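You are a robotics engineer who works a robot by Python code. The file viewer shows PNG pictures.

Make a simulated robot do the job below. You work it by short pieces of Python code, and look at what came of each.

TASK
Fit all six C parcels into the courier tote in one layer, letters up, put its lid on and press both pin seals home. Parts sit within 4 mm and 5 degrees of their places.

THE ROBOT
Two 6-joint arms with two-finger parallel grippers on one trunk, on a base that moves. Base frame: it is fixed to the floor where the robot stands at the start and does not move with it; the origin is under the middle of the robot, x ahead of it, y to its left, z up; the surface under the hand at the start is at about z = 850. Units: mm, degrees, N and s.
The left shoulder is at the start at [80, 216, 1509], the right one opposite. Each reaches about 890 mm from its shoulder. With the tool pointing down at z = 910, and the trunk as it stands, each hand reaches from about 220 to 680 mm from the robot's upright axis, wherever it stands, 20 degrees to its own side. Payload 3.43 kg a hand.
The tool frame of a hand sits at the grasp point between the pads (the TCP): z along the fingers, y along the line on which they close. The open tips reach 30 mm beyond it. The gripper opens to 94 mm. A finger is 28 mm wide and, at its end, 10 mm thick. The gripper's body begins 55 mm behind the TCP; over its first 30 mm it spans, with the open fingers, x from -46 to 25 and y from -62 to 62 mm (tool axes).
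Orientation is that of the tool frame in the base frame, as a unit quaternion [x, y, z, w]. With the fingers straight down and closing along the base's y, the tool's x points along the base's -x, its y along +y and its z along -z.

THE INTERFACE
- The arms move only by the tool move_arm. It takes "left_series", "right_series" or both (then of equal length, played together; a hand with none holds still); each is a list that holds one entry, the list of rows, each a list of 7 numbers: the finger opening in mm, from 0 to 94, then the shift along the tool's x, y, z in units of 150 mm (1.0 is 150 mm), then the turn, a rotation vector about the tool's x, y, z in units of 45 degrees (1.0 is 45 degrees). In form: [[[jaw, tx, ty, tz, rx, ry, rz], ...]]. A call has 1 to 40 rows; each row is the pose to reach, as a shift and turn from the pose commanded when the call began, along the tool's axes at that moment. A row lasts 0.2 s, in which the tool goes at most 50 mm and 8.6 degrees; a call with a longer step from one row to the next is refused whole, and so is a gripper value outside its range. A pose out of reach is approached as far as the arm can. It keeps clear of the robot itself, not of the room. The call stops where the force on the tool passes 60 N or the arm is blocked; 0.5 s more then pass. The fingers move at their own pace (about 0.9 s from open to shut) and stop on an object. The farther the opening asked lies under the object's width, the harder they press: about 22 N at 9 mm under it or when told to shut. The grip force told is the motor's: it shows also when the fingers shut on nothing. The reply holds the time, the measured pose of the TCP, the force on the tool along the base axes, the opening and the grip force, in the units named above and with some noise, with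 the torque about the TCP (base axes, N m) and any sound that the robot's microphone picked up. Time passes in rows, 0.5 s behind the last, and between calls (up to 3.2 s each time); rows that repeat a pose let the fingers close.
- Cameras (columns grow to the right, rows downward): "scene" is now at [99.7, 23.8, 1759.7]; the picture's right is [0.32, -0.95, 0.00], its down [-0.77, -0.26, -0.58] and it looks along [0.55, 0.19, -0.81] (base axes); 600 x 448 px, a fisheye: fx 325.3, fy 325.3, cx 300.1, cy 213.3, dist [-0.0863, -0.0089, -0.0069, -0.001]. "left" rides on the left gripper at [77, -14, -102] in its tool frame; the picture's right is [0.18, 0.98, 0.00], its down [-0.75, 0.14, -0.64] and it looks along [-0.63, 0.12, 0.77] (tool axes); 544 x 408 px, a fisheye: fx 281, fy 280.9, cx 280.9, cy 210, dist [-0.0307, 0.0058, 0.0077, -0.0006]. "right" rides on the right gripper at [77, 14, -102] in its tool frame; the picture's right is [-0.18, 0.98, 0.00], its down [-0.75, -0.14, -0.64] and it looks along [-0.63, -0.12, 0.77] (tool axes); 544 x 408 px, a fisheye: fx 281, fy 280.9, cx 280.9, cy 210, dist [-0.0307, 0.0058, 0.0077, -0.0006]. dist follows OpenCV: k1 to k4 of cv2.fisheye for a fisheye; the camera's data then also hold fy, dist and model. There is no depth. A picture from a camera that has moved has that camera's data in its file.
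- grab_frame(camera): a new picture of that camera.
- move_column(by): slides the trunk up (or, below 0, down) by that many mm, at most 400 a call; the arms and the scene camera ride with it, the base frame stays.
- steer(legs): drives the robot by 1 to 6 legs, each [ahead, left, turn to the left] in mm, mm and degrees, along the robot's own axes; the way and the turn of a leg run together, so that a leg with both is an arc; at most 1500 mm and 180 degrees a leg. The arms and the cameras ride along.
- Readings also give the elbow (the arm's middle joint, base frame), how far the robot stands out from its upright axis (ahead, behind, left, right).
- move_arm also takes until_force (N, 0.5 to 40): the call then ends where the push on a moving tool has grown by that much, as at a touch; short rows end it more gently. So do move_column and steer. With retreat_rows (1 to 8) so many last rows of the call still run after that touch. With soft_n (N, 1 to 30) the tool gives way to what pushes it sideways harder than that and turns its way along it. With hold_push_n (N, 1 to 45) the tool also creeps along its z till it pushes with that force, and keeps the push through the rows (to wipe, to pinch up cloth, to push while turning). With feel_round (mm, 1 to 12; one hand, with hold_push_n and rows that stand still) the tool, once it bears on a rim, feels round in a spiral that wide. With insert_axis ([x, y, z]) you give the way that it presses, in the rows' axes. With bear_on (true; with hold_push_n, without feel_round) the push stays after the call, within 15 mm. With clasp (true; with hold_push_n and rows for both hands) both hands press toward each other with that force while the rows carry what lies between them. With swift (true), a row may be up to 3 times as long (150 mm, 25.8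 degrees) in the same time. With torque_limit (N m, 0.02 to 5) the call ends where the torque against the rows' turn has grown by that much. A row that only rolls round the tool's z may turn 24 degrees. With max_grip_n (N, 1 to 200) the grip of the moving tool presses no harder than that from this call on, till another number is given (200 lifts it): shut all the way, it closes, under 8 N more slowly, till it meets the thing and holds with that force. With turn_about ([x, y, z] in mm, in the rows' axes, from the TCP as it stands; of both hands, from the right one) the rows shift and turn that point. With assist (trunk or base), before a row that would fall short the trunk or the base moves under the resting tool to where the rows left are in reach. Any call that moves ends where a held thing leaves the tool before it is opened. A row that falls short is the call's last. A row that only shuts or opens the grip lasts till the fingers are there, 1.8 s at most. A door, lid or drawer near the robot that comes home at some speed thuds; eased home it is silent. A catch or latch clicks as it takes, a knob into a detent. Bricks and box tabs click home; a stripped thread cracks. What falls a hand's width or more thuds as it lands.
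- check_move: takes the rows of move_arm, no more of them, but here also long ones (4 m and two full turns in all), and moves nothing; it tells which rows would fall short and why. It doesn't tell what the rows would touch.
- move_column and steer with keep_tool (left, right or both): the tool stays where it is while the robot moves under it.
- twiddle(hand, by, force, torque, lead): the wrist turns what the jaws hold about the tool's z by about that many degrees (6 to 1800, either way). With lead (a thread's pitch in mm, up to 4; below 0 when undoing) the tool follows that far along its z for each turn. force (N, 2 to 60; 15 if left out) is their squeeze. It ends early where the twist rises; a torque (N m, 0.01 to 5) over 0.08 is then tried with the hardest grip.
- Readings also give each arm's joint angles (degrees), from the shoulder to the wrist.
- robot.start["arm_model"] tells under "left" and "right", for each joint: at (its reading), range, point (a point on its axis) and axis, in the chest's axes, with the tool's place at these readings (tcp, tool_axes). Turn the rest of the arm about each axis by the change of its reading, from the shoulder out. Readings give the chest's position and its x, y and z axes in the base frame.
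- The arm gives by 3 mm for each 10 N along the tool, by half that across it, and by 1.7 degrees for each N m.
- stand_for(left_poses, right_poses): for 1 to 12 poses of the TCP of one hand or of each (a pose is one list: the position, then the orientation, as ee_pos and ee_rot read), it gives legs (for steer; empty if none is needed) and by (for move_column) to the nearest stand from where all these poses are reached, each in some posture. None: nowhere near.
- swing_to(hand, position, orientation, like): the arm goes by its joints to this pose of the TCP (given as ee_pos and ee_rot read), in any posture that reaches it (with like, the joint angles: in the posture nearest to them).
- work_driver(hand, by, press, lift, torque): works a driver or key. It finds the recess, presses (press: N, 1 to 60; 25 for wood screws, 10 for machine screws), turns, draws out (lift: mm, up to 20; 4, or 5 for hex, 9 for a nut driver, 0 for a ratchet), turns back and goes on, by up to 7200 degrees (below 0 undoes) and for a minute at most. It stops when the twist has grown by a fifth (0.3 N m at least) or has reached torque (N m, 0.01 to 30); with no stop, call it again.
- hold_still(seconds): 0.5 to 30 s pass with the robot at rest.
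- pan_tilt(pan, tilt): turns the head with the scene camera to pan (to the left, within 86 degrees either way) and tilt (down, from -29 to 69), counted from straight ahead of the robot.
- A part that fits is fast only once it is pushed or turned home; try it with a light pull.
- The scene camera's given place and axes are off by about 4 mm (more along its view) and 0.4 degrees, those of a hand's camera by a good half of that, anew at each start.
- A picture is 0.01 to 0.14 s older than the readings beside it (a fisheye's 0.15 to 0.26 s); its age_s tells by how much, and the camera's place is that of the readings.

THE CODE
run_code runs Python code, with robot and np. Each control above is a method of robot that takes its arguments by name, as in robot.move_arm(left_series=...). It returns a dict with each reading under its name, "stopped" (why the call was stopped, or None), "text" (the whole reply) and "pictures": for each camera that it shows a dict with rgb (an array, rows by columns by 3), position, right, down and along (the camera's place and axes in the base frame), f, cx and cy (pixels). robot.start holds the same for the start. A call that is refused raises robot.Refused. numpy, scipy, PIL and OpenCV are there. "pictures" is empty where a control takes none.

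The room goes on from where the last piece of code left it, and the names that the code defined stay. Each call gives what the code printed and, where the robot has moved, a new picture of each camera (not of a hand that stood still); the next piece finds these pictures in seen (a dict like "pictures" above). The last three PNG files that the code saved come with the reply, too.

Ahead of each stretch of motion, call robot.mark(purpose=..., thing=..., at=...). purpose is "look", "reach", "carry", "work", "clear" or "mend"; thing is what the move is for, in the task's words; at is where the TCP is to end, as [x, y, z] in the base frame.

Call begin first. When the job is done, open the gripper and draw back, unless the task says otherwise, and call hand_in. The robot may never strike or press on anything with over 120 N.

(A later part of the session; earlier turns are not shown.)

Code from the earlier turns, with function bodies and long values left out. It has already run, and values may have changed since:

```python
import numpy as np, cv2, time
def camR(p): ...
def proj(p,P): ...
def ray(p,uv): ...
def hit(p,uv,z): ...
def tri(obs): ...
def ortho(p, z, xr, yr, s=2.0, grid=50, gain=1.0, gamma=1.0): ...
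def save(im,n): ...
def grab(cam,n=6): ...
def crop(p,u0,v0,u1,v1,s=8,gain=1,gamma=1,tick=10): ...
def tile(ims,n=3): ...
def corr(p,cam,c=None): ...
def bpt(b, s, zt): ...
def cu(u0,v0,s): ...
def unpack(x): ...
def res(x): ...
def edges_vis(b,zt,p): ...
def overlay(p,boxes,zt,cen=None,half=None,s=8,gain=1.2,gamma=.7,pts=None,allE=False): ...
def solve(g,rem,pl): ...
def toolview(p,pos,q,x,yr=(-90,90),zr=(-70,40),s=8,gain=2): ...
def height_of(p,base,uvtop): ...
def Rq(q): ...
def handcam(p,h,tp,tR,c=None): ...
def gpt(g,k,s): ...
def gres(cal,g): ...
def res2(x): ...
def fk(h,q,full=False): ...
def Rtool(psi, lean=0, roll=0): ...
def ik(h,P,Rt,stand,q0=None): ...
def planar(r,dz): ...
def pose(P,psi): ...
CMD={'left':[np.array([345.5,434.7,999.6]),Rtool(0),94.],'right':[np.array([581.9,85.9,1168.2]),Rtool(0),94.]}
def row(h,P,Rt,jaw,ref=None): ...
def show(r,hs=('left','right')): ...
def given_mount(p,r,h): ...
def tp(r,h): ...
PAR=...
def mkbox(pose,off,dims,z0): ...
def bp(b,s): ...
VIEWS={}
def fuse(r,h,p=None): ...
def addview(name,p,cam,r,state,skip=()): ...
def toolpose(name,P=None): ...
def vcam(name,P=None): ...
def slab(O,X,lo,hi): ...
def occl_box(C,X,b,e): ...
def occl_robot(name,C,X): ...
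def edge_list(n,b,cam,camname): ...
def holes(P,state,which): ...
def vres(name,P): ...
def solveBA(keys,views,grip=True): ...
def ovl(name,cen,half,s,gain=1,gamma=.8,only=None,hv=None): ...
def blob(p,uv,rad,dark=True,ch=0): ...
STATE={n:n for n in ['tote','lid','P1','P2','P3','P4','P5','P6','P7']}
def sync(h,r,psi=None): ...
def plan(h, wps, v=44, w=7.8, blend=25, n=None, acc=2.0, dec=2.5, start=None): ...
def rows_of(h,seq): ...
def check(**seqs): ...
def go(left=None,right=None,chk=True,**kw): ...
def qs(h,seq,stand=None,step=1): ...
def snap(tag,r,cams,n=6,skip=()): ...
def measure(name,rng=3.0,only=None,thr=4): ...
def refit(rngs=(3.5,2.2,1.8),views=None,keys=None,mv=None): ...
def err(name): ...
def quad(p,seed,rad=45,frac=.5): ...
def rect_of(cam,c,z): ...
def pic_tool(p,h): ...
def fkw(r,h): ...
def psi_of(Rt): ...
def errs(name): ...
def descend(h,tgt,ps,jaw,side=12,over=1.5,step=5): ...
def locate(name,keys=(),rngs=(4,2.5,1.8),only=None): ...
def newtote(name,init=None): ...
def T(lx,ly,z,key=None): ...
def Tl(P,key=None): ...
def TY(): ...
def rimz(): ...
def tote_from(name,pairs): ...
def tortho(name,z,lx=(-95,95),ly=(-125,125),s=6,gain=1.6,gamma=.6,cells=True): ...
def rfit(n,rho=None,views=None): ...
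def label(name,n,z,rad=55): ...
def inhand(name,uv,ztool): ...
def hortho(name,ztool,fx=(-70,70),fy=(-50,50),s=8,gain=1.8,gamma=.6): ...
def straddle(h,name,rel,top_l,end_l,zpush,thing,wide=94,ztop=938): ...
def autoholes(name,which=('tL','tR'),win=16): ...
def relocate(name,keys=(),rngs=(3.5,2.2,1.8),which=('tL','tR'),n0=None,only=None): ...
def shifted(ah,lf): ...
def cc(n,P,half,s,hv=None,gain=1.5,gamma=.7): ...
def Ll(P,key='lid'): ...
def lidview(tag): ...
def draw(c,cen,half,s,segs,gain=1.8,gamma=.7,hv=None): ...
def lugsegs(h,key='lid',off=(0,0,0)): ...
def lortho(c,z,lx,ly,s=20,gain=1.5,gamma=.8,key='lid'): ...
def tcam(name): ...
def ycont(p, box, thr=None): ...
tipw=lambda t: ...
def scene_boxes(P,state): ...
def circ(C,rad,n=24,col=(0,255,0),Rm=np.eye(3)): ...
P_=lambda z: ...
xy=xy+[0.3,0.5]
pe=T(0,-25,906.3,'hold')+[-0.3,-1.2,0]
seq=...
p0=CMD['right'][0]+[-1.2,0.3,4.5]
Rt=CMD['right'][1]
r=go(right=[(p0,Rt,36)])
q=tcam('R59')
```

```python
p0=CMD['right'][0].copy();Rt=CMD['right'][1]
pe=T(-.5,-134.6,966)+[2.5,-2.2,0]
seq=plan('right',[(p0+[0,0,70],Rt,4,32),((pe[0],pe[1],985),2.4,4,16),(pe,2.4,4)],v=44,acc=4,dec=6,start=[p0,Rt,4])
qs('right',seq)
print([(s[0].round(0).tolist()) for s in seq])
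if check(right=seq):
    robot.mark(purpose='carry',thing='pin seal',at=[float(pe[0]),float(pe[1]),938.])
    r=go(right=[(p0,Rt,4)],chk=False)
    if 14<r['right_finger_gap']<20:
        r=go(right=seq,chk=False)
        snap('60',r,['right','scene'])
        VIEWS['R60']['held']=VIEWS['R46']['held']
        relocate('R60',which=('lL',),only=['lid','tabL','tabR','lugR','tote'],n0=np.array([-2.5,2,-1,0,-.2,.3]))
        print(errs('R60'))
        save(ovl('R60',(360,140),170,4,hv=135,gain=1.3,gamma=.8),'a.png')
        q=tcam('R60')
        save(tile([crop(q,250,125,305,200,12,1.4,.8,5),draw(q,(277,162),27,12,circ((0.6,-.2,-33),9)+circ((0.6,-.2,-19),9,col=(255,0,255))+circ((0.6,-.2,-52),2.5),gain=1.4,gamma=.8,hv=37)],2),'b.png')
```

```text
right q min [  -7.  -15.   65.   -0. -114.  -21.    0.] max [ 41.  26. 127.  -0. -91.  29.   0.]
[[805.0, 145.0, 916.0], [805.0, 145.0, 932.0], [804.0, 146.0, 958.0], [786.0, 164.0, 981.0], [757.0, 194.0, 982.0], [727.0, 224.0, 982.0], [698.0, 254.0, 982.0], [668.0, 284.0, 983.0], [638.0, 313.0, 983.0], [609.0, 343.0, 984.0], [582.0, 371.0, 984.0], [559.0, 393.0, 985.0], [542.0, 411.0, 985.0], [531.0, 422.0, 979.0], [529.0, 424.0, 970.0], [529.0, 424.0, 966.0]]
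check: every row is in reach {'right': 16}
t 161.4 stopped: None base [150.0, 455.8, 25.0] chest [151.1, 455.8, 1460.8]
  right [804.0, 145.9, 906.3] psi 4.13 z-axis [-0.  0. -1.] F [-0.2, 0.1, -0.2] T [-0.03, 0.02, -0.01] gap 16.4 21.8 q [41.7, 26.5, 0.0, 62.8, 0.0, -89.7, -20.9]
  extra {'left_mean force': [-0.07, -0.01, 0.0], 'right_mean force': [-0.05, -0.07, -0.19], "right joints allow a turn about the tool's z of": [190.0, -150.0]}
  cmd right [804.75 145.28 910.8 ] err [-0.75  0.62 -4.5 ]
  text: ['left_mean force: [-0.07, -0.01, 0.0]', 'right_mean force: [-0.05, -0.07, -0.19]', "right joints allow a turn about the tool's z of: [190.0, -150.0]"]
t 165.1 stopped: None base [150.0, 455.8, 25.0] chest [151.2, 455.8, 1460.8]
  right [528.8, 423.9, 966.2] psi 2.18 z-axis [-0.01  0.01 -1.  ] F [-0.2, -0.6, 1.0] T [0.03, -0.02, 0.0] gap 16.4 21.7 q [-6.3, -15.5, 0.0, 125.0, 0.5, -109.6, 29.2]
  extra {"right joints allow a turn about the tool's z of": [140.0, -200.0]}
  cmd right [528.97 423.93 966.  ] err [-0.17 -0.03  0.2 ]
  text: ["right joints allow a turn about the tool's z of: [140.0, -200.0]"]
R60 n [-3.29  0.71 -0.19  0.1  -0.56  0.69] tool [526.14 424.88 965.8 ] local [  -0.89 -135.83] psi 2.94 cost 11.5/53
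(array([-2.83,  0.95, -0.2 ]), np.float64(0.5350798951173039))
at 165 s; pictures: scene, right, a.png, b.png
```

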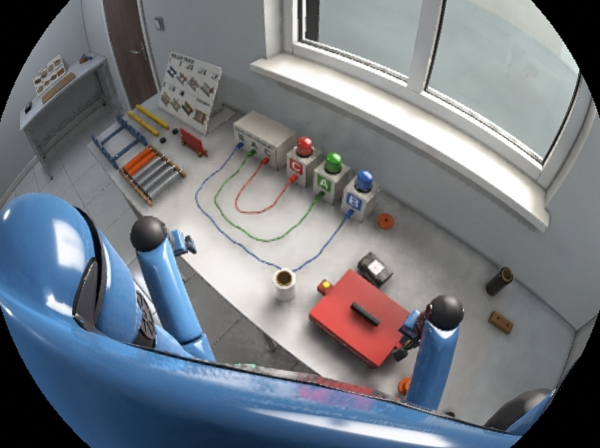

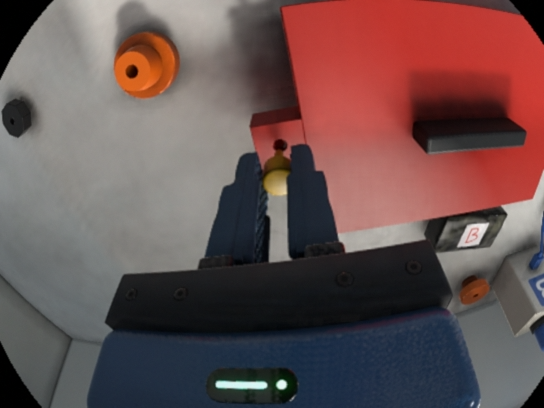

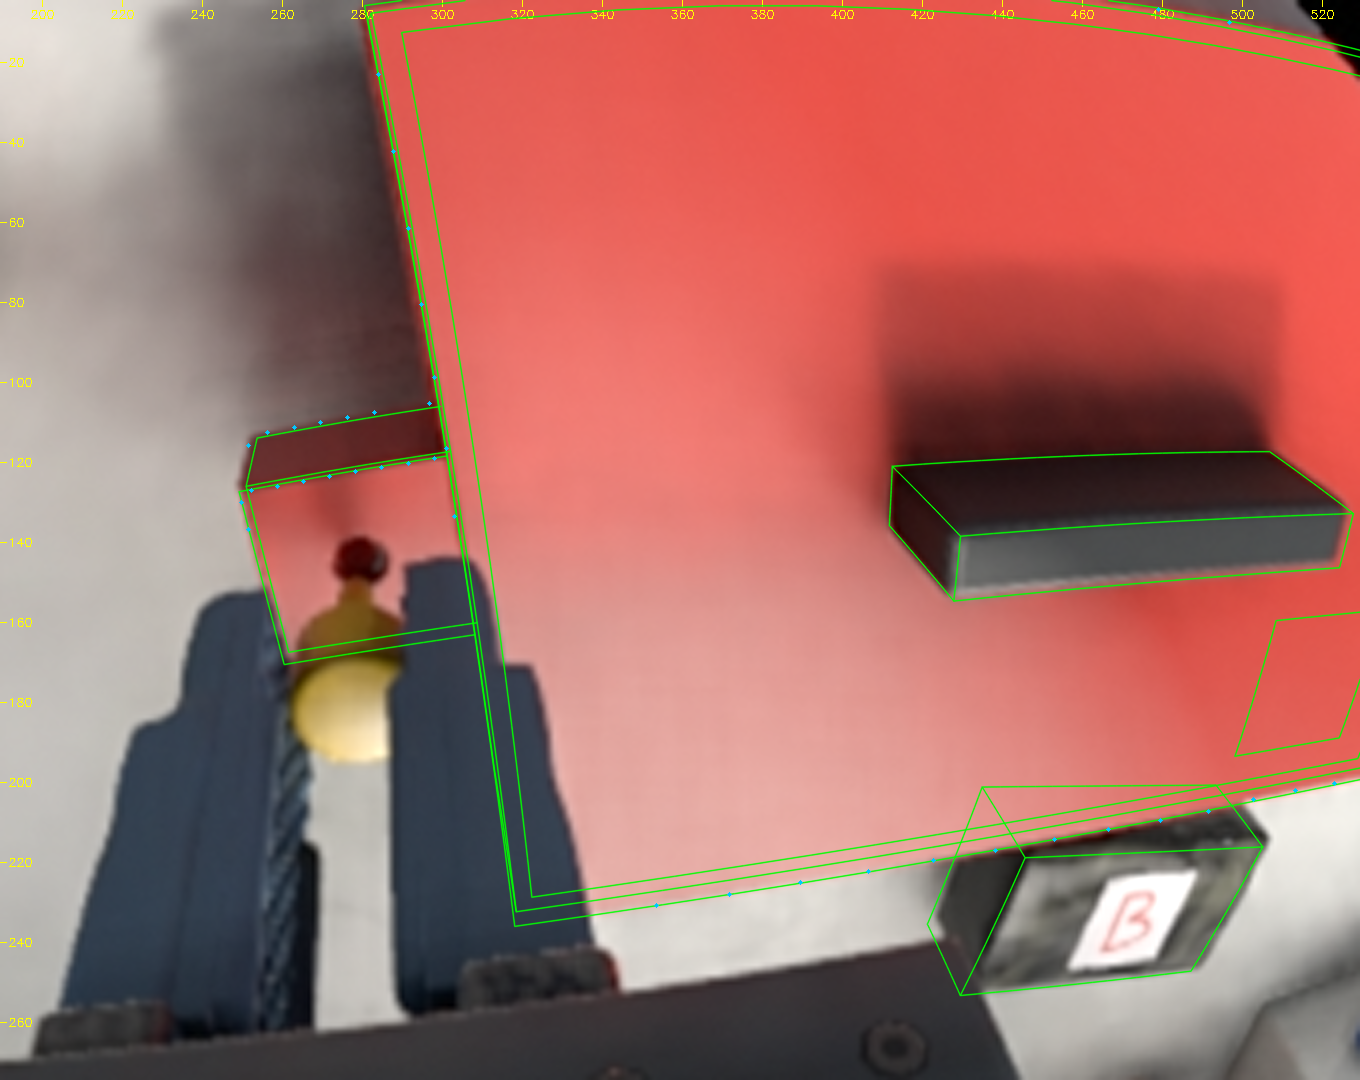

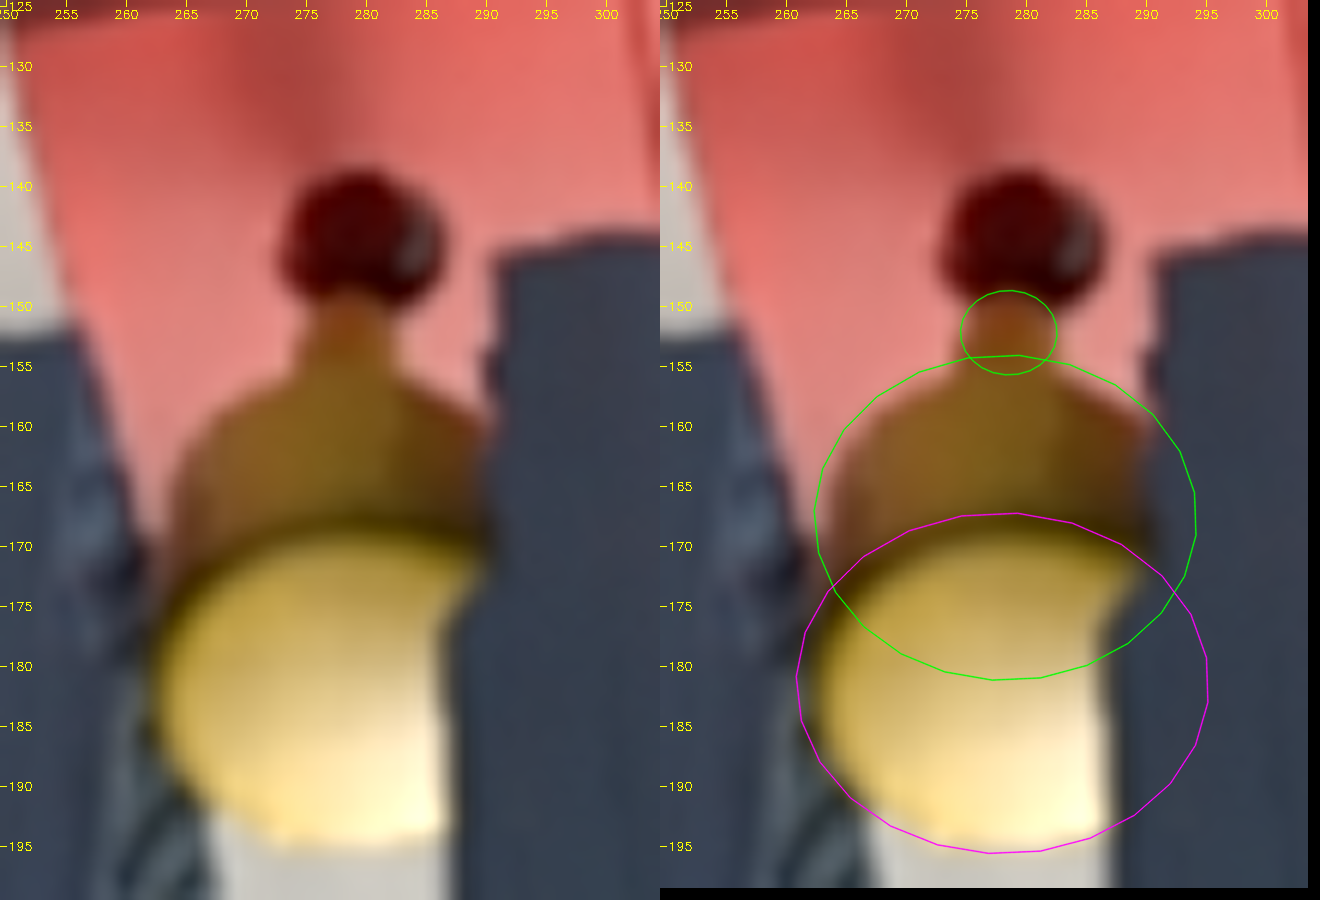

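```python
Pt,Rt_=toolpose('R60');dz=Pt[2]-(rimz()+3);c=vcam('R60')
hc=np.array([279.7,144.8])
print('hole in tool',hit(q,hc,-dz).round(2),'local',Tl(hit(c,hc,rimz()+3)))
pin=Tl(Pt+Rt_@np.array([-.7,0,52]));print('pin tip local',pin)
tgt=Tl(hit(c,hc,rimz()+3))+[0,-.5]
dl=tgt-pin;print('shift',dl)
assert np.linalg.norm(dl)<2.5
p0=CMD['right'][0].copy();Rt=CMD['right'][1]
d=T(dl[0],dl[1],0)-T(0,0,0)
p1=p0+d+[0,0,-3];p2=p0+d;p2[2]=936.0
robot.mark(purpose='carry',thing='pin seal',at=[float(p2[0]),float(p2[1]),938.])
seq=plan('right',[(p1,Rt,4,1.5),(p2,Rt,4)],v=3.8,acc=1.5,dec=2)
print([round(float(s[0][2]),1) for s in seq])
r=go(right=seq,until_force=4)
PLINE=p2.copy()
snap('61',r,['right'])
VIEWS['R61']['held']=VIEWS['R46']['held']
relocate('R61',which=(),only=['lid','tabL','tabR','lugR','tote'],n0=PAR['n_R60'].copy())
save(crop(VIEWS['R61']['p'],200,90,360,230,7,1.4,.8,tick=10),'a.png')
```

```text
hole in tool [ -0.05   0.59 -60.87] local [  -0.61 -134.78]
pin tip local [   0.09 -135.43]
shift [-0.7   0.15]
[964.8, 961.5, 957.9, 954.2, 950.6, 946.9, 943.3, 939.6, 936.9, 936.0]
check: every row is in reach {'right': 10}
t 167.5 stopped: stopped in row 10 (right hand): the force on the tool changed by as much as was asked; the commanded pose now lies on the row's line, as far along as the tool got base [150.0, 455.9, 25.0] chest [150.7, 455.9, 1460.8]
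  right [526.9, 425.1, 940.4] psi 2.18 z-axis [-0.01  0.01 -1.  ] F [-0.3, 1.1, 2.1] T [0.05, 0.02, -0.02] gap 16.4 21.9 q [-6.3, -16.4, 0.0, 120.9, 0.5, -104.6, 29.2]
  extra {"right joints allow a turn about the tool's z of": [140.0, -200.0], 'heard': 'snap', 'stopped in row 10 (right hand)': "the force on the tool changed by as much as was asked; the commanded pose now lies on the row's line, as far along as the tool got"}
  cmd right [526.9 425.1 940.4] err [0. 0. 0.]
  text: ["right joints allow a turn about the tool's z of: [140.0, -200.0]", 'heard: snap', "stopped in row 10 (right hand): the force on the tool changed by as much as was asked; the commanded pose now lies on the row's line, as far along as the tool got"]
R61 n [-1.97  0.73 -0.9   0.1  -0.21  0.9 ] tool [525.62 425.12 939.75] local [  -1.39 -135.57] psi 3.16 cost 10.5/42
at 167 s; pictures: scene, right, a.png
```

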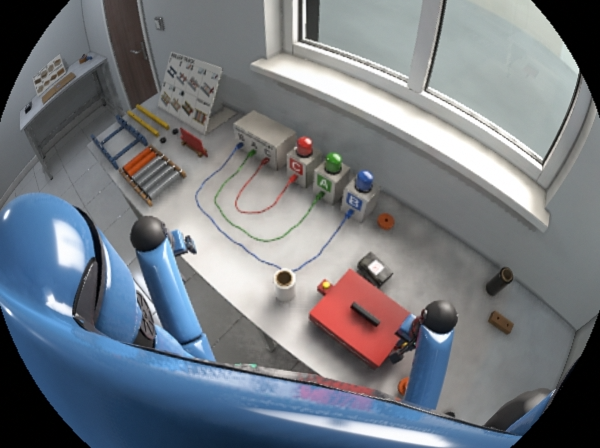

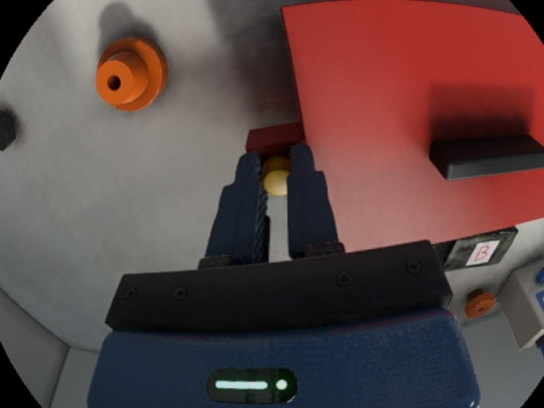

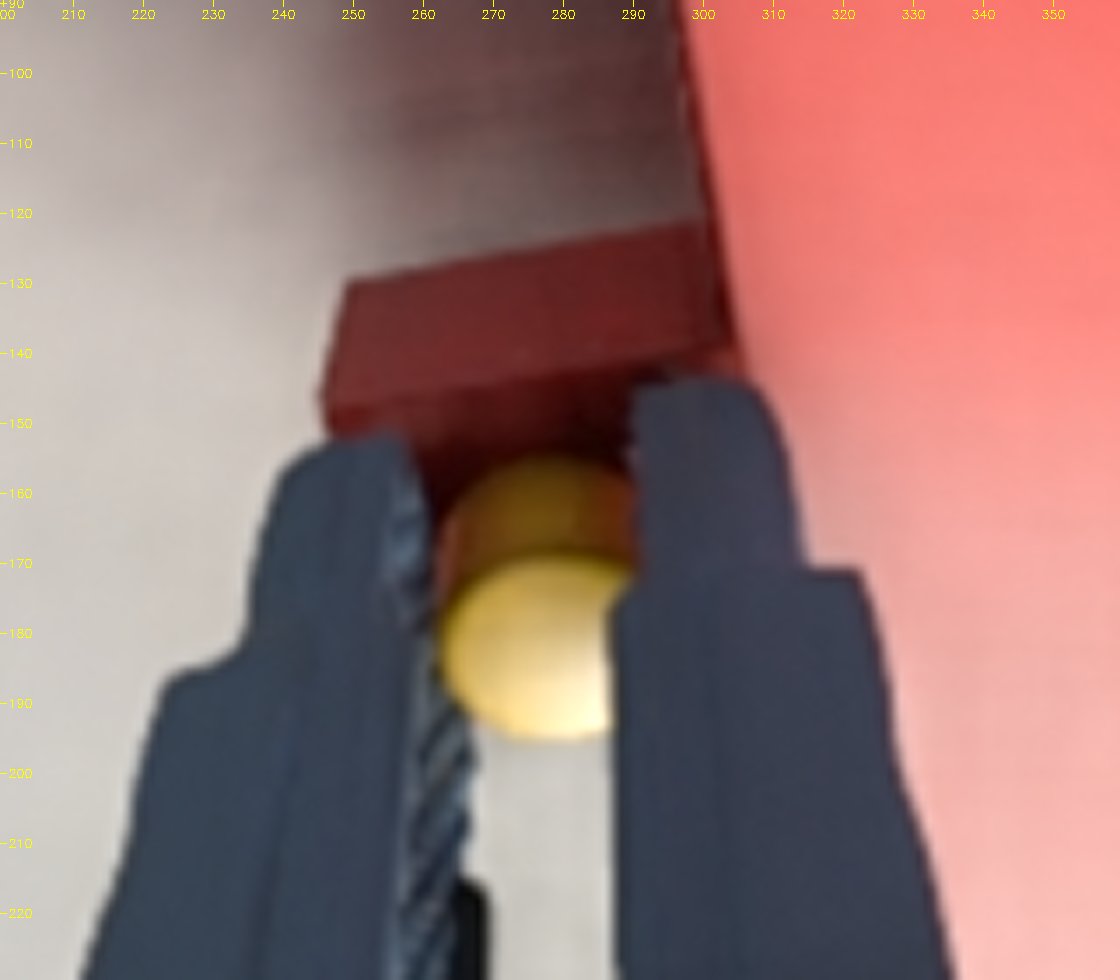

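```python
CMD['right'][0]=np.array([PLINE[0],PLINE[1],938.3]);p0=CMD['right'][0].copy();Rt=CMD['right'][1]
robot.mark(purpose='work',thing='pin seal',at=[float(p0[0]),float(p0[1]),938.])
r=go(right=[(p0+[0,0,-z],Rt,4) for z in (2.5,5,6.5)])
snap('62',r,['right'])
r=go(right=[(p0+[0,0,z],Rt,4) for z in (-2,2,4,4)])
snap('63',r,['right'])
for v in ('R62','R63'):
    VIEWS[v]['held']=VIEWS['R46']['held']
    relocate(v,which=(),only=['lid','tabL','tabR','lugR','tote'],n0=PAR['n_R61'].copy())
save(tile([crop(VIEWS[v]['p'],235,115,315,200,6,2.2,.7,tick=10) for v in ('R61','R62','R63')],3),'a.png')
```

```text
check: every row is in reach {'right': 3}
t 168.3 stopped: None base [149.9, 455.8, 25.0] chest [150.4, 456.6, 1458.9]
  right [526.9, 425.1, 939.9] psi 2.29 z-axis [-0.    0.01 -1.  ] F [-3.3, -2.0, 17.4] T [-0.04, 0.09, -0.03] gap 16.8 22.2 q [-6.3, -16.2, 0.0, 120.5, 0.4, -104.4, 29.1]
  extra {"right joints allow a turn about the tool's z of": [140.0, -200.0]}
  cmd right [528.26 424.05 931.8 ] err [-1.36  1.05  8.1 ]
  text: ["right joints allow a turn about the tool's z of: [140.0, -200.0]"]
check: every row is in reach {'right': 4}
t 169.2 stopped: None base [150.1, 455.9, 25.0] chest [151.9, 455.6, 1459.0]
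  right [528.4, 426.1, 943.4] psi 2.29 z-axis [-0.01  0.   -1.  ] F [1.2, 2.1, -5.9] T [-0.14, 0.02, 0.02] gap 16.4 22.4 q [-6.4, -16.2, 0.0, 121.3, 0.3, -105.3, 29.1]
  extra {"right joints allow a turn about the tool's z of": [140.0, -200.0]}
  cmd right [528.26 424.05 942.3 ] err [0.14 2.05 1.1 ]
  text: ["right joints allow a turn about the tool's z of: [140.0, -200.0]"]
R62 n [-1.43  0.82 -0.41  0.12 -0.26  0.96] tool [525.57 425.12 939.47] local [  -1.45 -135.56] psi 3.19 cost 10.2/43
R63 n [-4.1  -0.93 -2.53  0.05  0.01  0.43] tool [525.55 425.09 940.61] local [  -1.47 -135.6 ] psi 2.72 cost 5.2/26
at 169 s; pictures: scene, a.png
```

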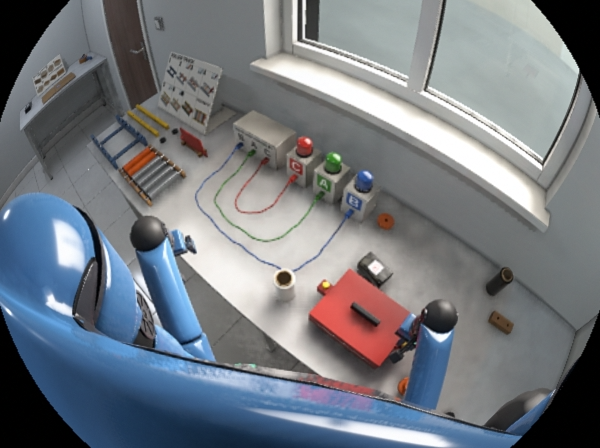

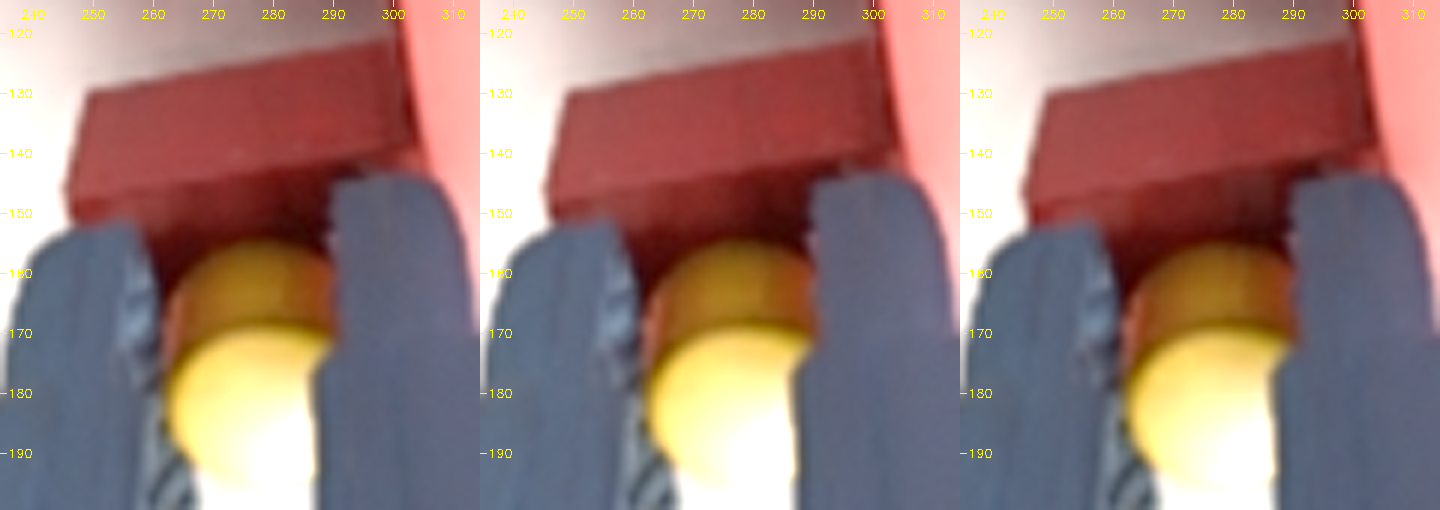

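```python
Rt=CMD['right'][1];p0=np.array([CMD['right'][0][0],CMD['right'][0][1],938.6])
pe=np.array([600,345,1005.])
seq=plan('right',[(p0+[0,0,44],Rt,44,22),(pe,Rt,80)],v=36,acc=2.5,dec=3,start=[p0,Rt,44])
qs('right',seq)
robot.mark(purpose='clear',thing='pin seal',at=[float(x) for x in pe])
r=go(right=[(p0+[0,0,1.2],Rt,4),(p0,Rt,4),(p0,Rt,4),(p0,Rt,44)])
r=go(right=seq)
snap('64',r,['right']);addview('S64',grab('scene',24),'scene',r,STATE,())
save(tile([crop(VIEWS[v]['p'],295,245,425,380,6,1.15,.85,tick=20) for v in ('S36','S64')],2),'a.png')
save(crop(VIEWS['R64']['p'],300,40,544,260,5,1.3,.8,tick=20),'b.png')
```

```text
right q min [  -7.  -16.  121.   -0. -118.    8.    0.] max [  14.   -7.  127.   -0. -106.   29.    0.]
check: every row is in reach {'right': 4}
t 170.4 stopped: None base [150.0, 455.9, 25.0] chest [150.2, 456.3, 1459.6]
  right [527.0, 425.3, 940.8] psi 2.18 z-axis [-0.01  0.   -1.  ] F [-0.6, 0.5, -0.3] T [0.0, 0.01, 0.0] gap 44.4 0.1 q [-6.4, -16.2, 0.0, 121.0, 0.5, -104.9, 29.2]
  extra {'left_mean force': [-0.02, 0.04, -0.06], 'right_mean force': [0.03, -1.01, -2.46], "right joints allow a turn about the tool's z of": [140.0, -200.0]}
  cmd right [528.26 424.05 938.6 ] err [-1.26  1.25  2.2 ]
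  text: ['left_mean force: [-0.02, 0.04, -0.06]', 'right_mean force: [0.03, -1.01, -2.46]', "right joints allow a turn about the tool's z of: [140.0, -200.0]"]
check: right hand would fall short: row 5, 6, 7 (row 5: joint 5 at its end (1 is at the shoulder); short by 27.0 mm and 0.0 degrees; no clear posture reaches the last pose from here; it does with the base 100.0 mm ahead and 0.0 to the left; it does with the tool turned by [11.0, -10.0, 0.0] degrees about the base axes; with assist the robot looks for a place from which the rows are in reach) {'right': 7}
Traceback (most recent call last):
  File "code104", line 7, in <module>
    r=go(right=seq)
  File "code16", line 34, in go
    if chk and not check(**seqs): raise RuntimeError('not in reach')
                                  ^^^^^^^^^^^^^^^^^^^^^^^^^^^^^^^^^^
RuntimeError: not in reach
at 170 s; pictures: scene, right
```

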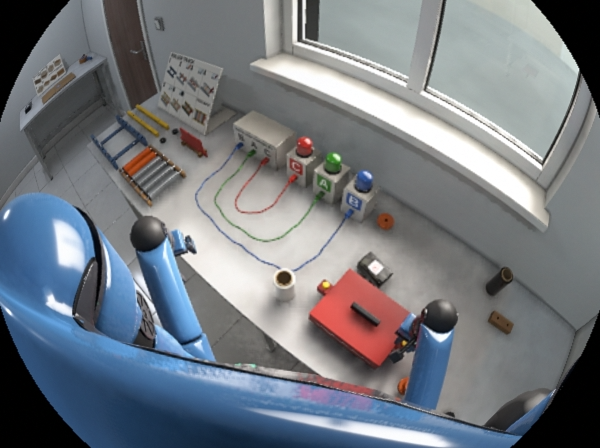

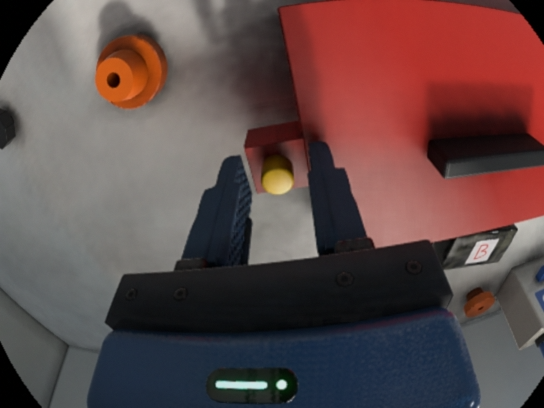

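```python
snap('64a',r,['right'])
p0=CMD['right'][0].copy()
pe=np.array([615,320,985.])
seq=plan('right',[(p0+[0,0,42],Rt,44,22),(pe,Rt,80)],v=36,acc=2.5,dec=3)
qs('right',seq)
if check(right=seq):
    robot.mark(purpose='clear',thing='pin seal',at=[float(x) for x in pe])
    r=go(right=seq,chk=False)
    snap('64',r,['right']);addview('S64',grab('scene',24),'scene',r,STATE,())
    save(tile([crop(VIEWS[v]['p'],295,245,425,380,6,1.15,.85,tick=20) for v in ('S36','S64')],2),'a.png')
    save(crop(VIEWS['R64']['p'],300,0,544,220,5,1.3,.8,tick=20),'b.png')
```

```text
right q min [  -7.  -16.  120.   -0. -114.    3.    0.] max [  19.   -6.  126.   -0. -105.   29.    0.]
check: every row is in reach {'right': 8}
t 172.4 stopped: None base [150.0, 455.8, 25.0] chest [150.6, 455.9, 1459.5]
  right [613.7, 320.6, 986.7] psi 2.29 z-axis [-0.01  0.01 -1.  ] F [-0.1, -0.1, 0.1] T [0.0, 0.01, 0.0] gap 80.3 0.0 q [20.1, -6.3, 0.0, 120.5, 0.5, -114.6, 2.8]
  extra {"right joints allow a turn about the tool's z of": [170.0, -170.0]}
  cmd right [615. 320. 985.] err [-1.3  0.6  1.7]
  text: ["right joints allow a turn about the tool's z of: [170.0, -170.0]"]
at 172 s; pictures: scene, right, a.png, b.png
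```

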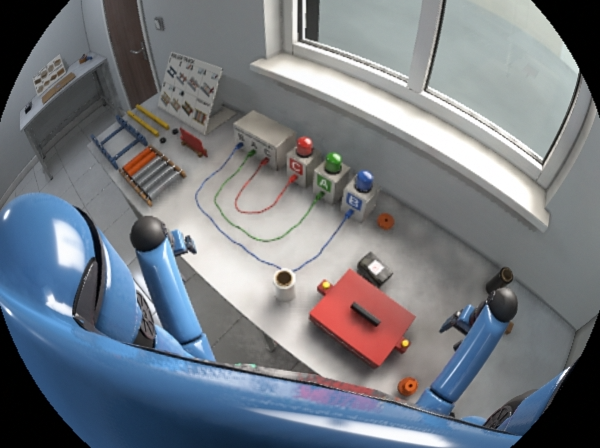

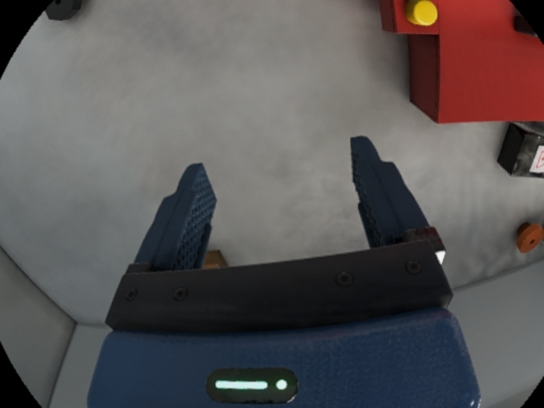

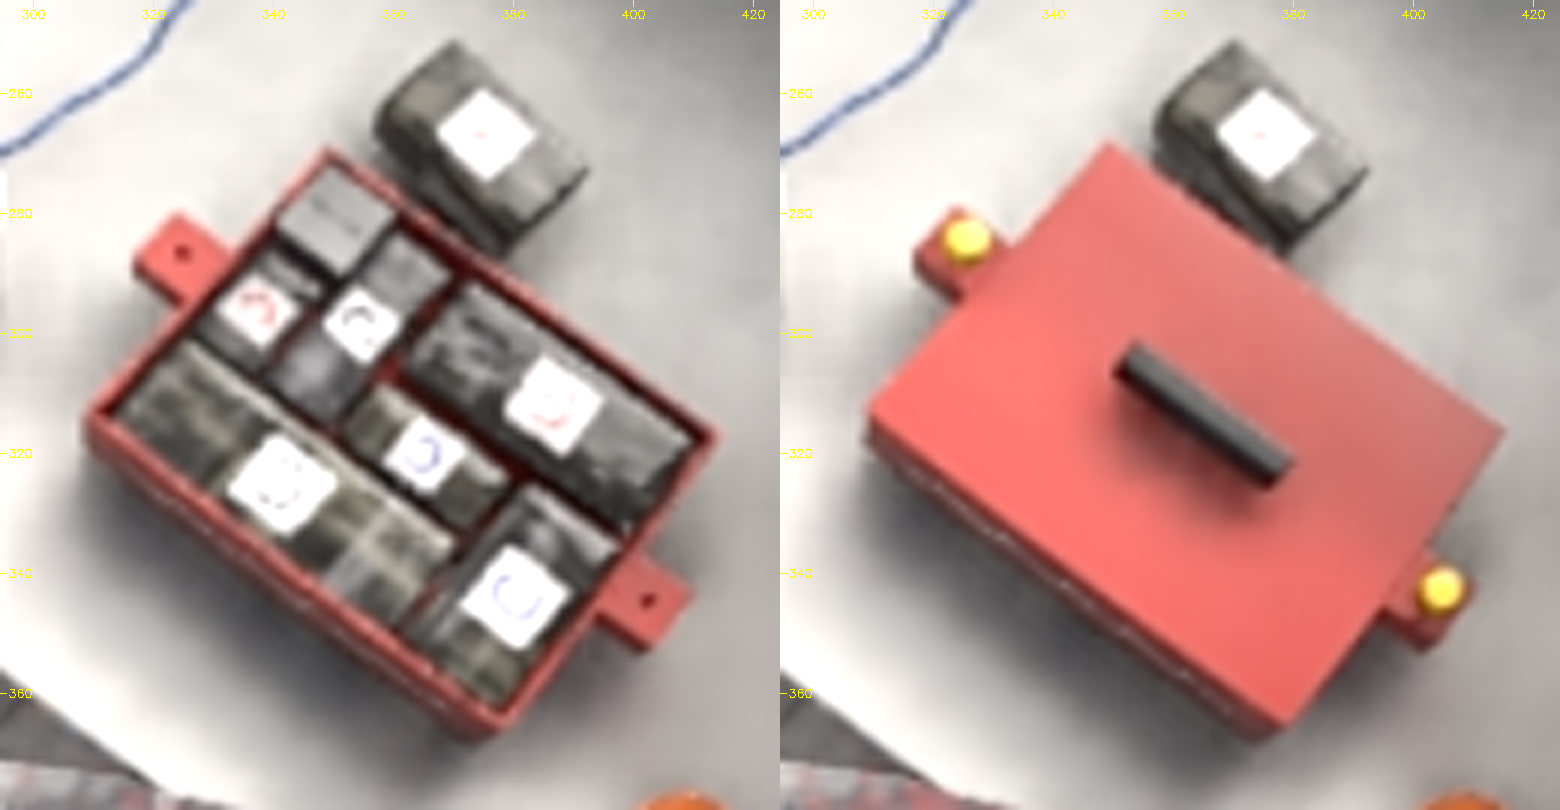

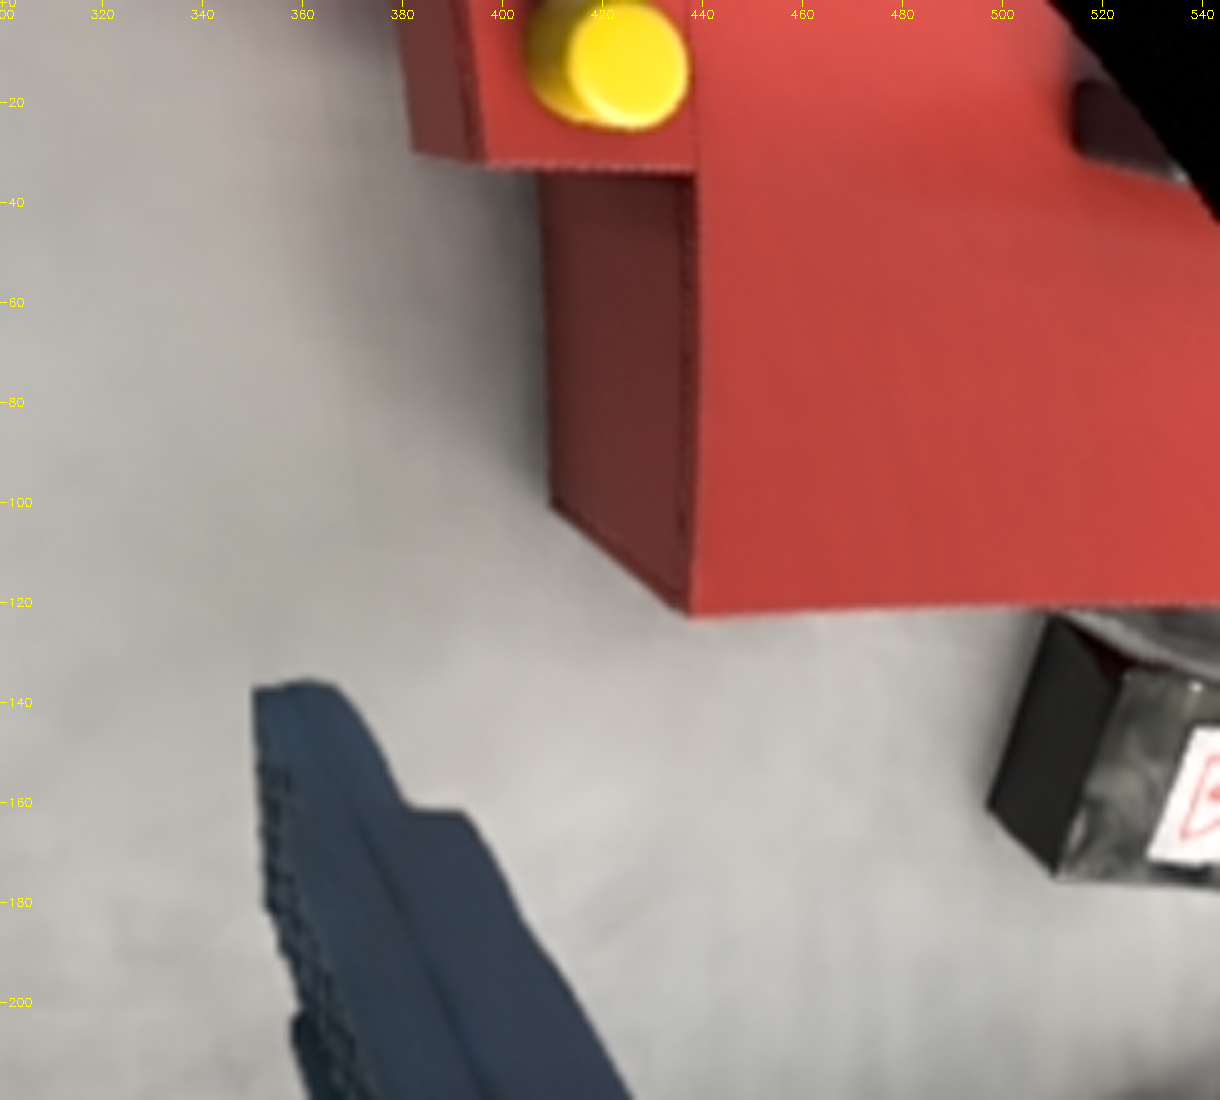

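```python
for v in ('R64a','R64'):
    VIEWS[v]['held']=VIEWS['R46']['held'] if v=='R64a' else []
    relocate(v,which=(),only=['lid','tabR','lugR','tote'],n0=np.array([-2.5,1,-.8,0,-.2,.5]))
ims=[]
for v in ('R64a','R64'):
    c=vcam(v);C=T(0,-134.6,rimz()+3.5)
    sg=circ(C,9)+circ(C+[0,0,14],9,col=(255,0,255))
    ims.append(draw(c,proj(c,C+[0,0,7]),30,10,sg,gain=1.6,gamma=.8))
save(tile(ims,2),'a.png')
A,B=VIEWS['S25']['p']['rgb'],VIEWS['S64']['p']['rgb']
save(tile([cv2.resize(x[40:430,60:580],None,fx=1.6,fy=1.6,interpolation=cv2.INTER_CUBIC) for x in (A,B)],2),'b.png')
```

```text
R64a n [-2.99  0.37 -1.68  0.38 -1.21  0.92] tool [525.19 426.24 939.54] local [  -1.77 -134.43] psi 3.21 cost 27.6/57
R64 n [-2.86  1.02 -2.79  1.07  0.06  0.69] tool [611.84 321.39 983.93] local [  80.1  -243.05] psi 2.91 cost 16.4/47
at 172 s; pictures: a.png, b.png
```

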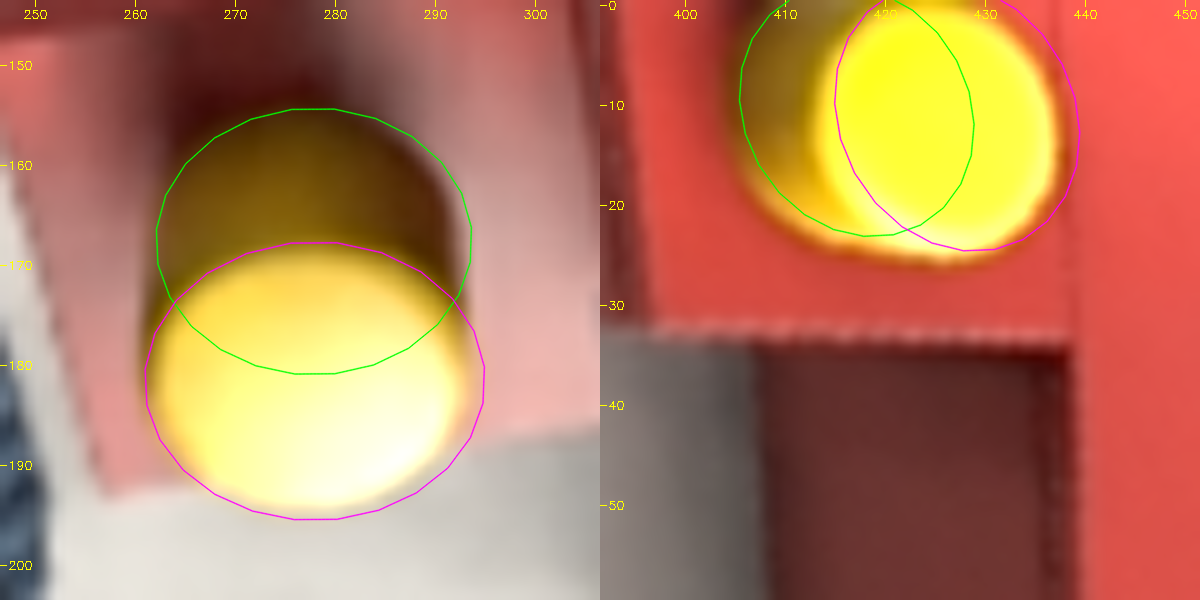

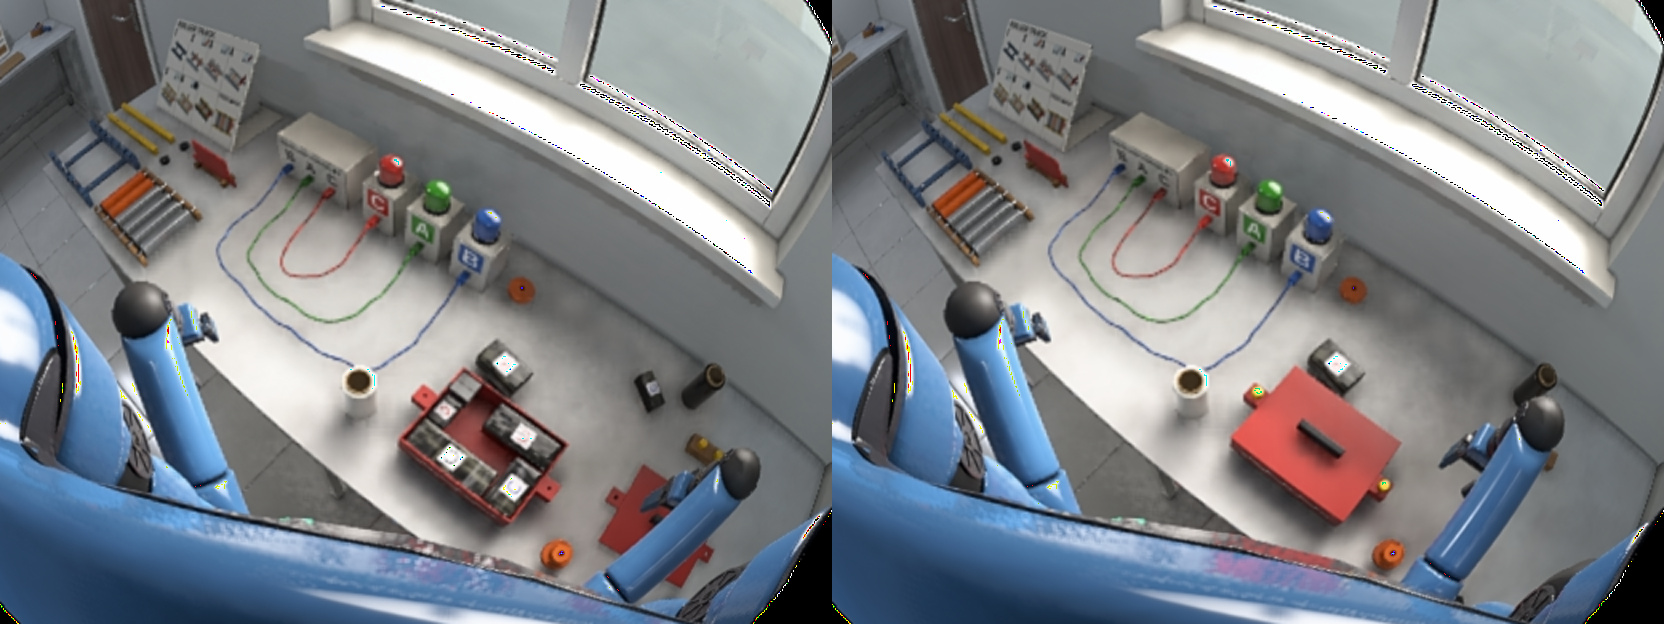

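Request:
hand_in()

```text
Handed in.
```

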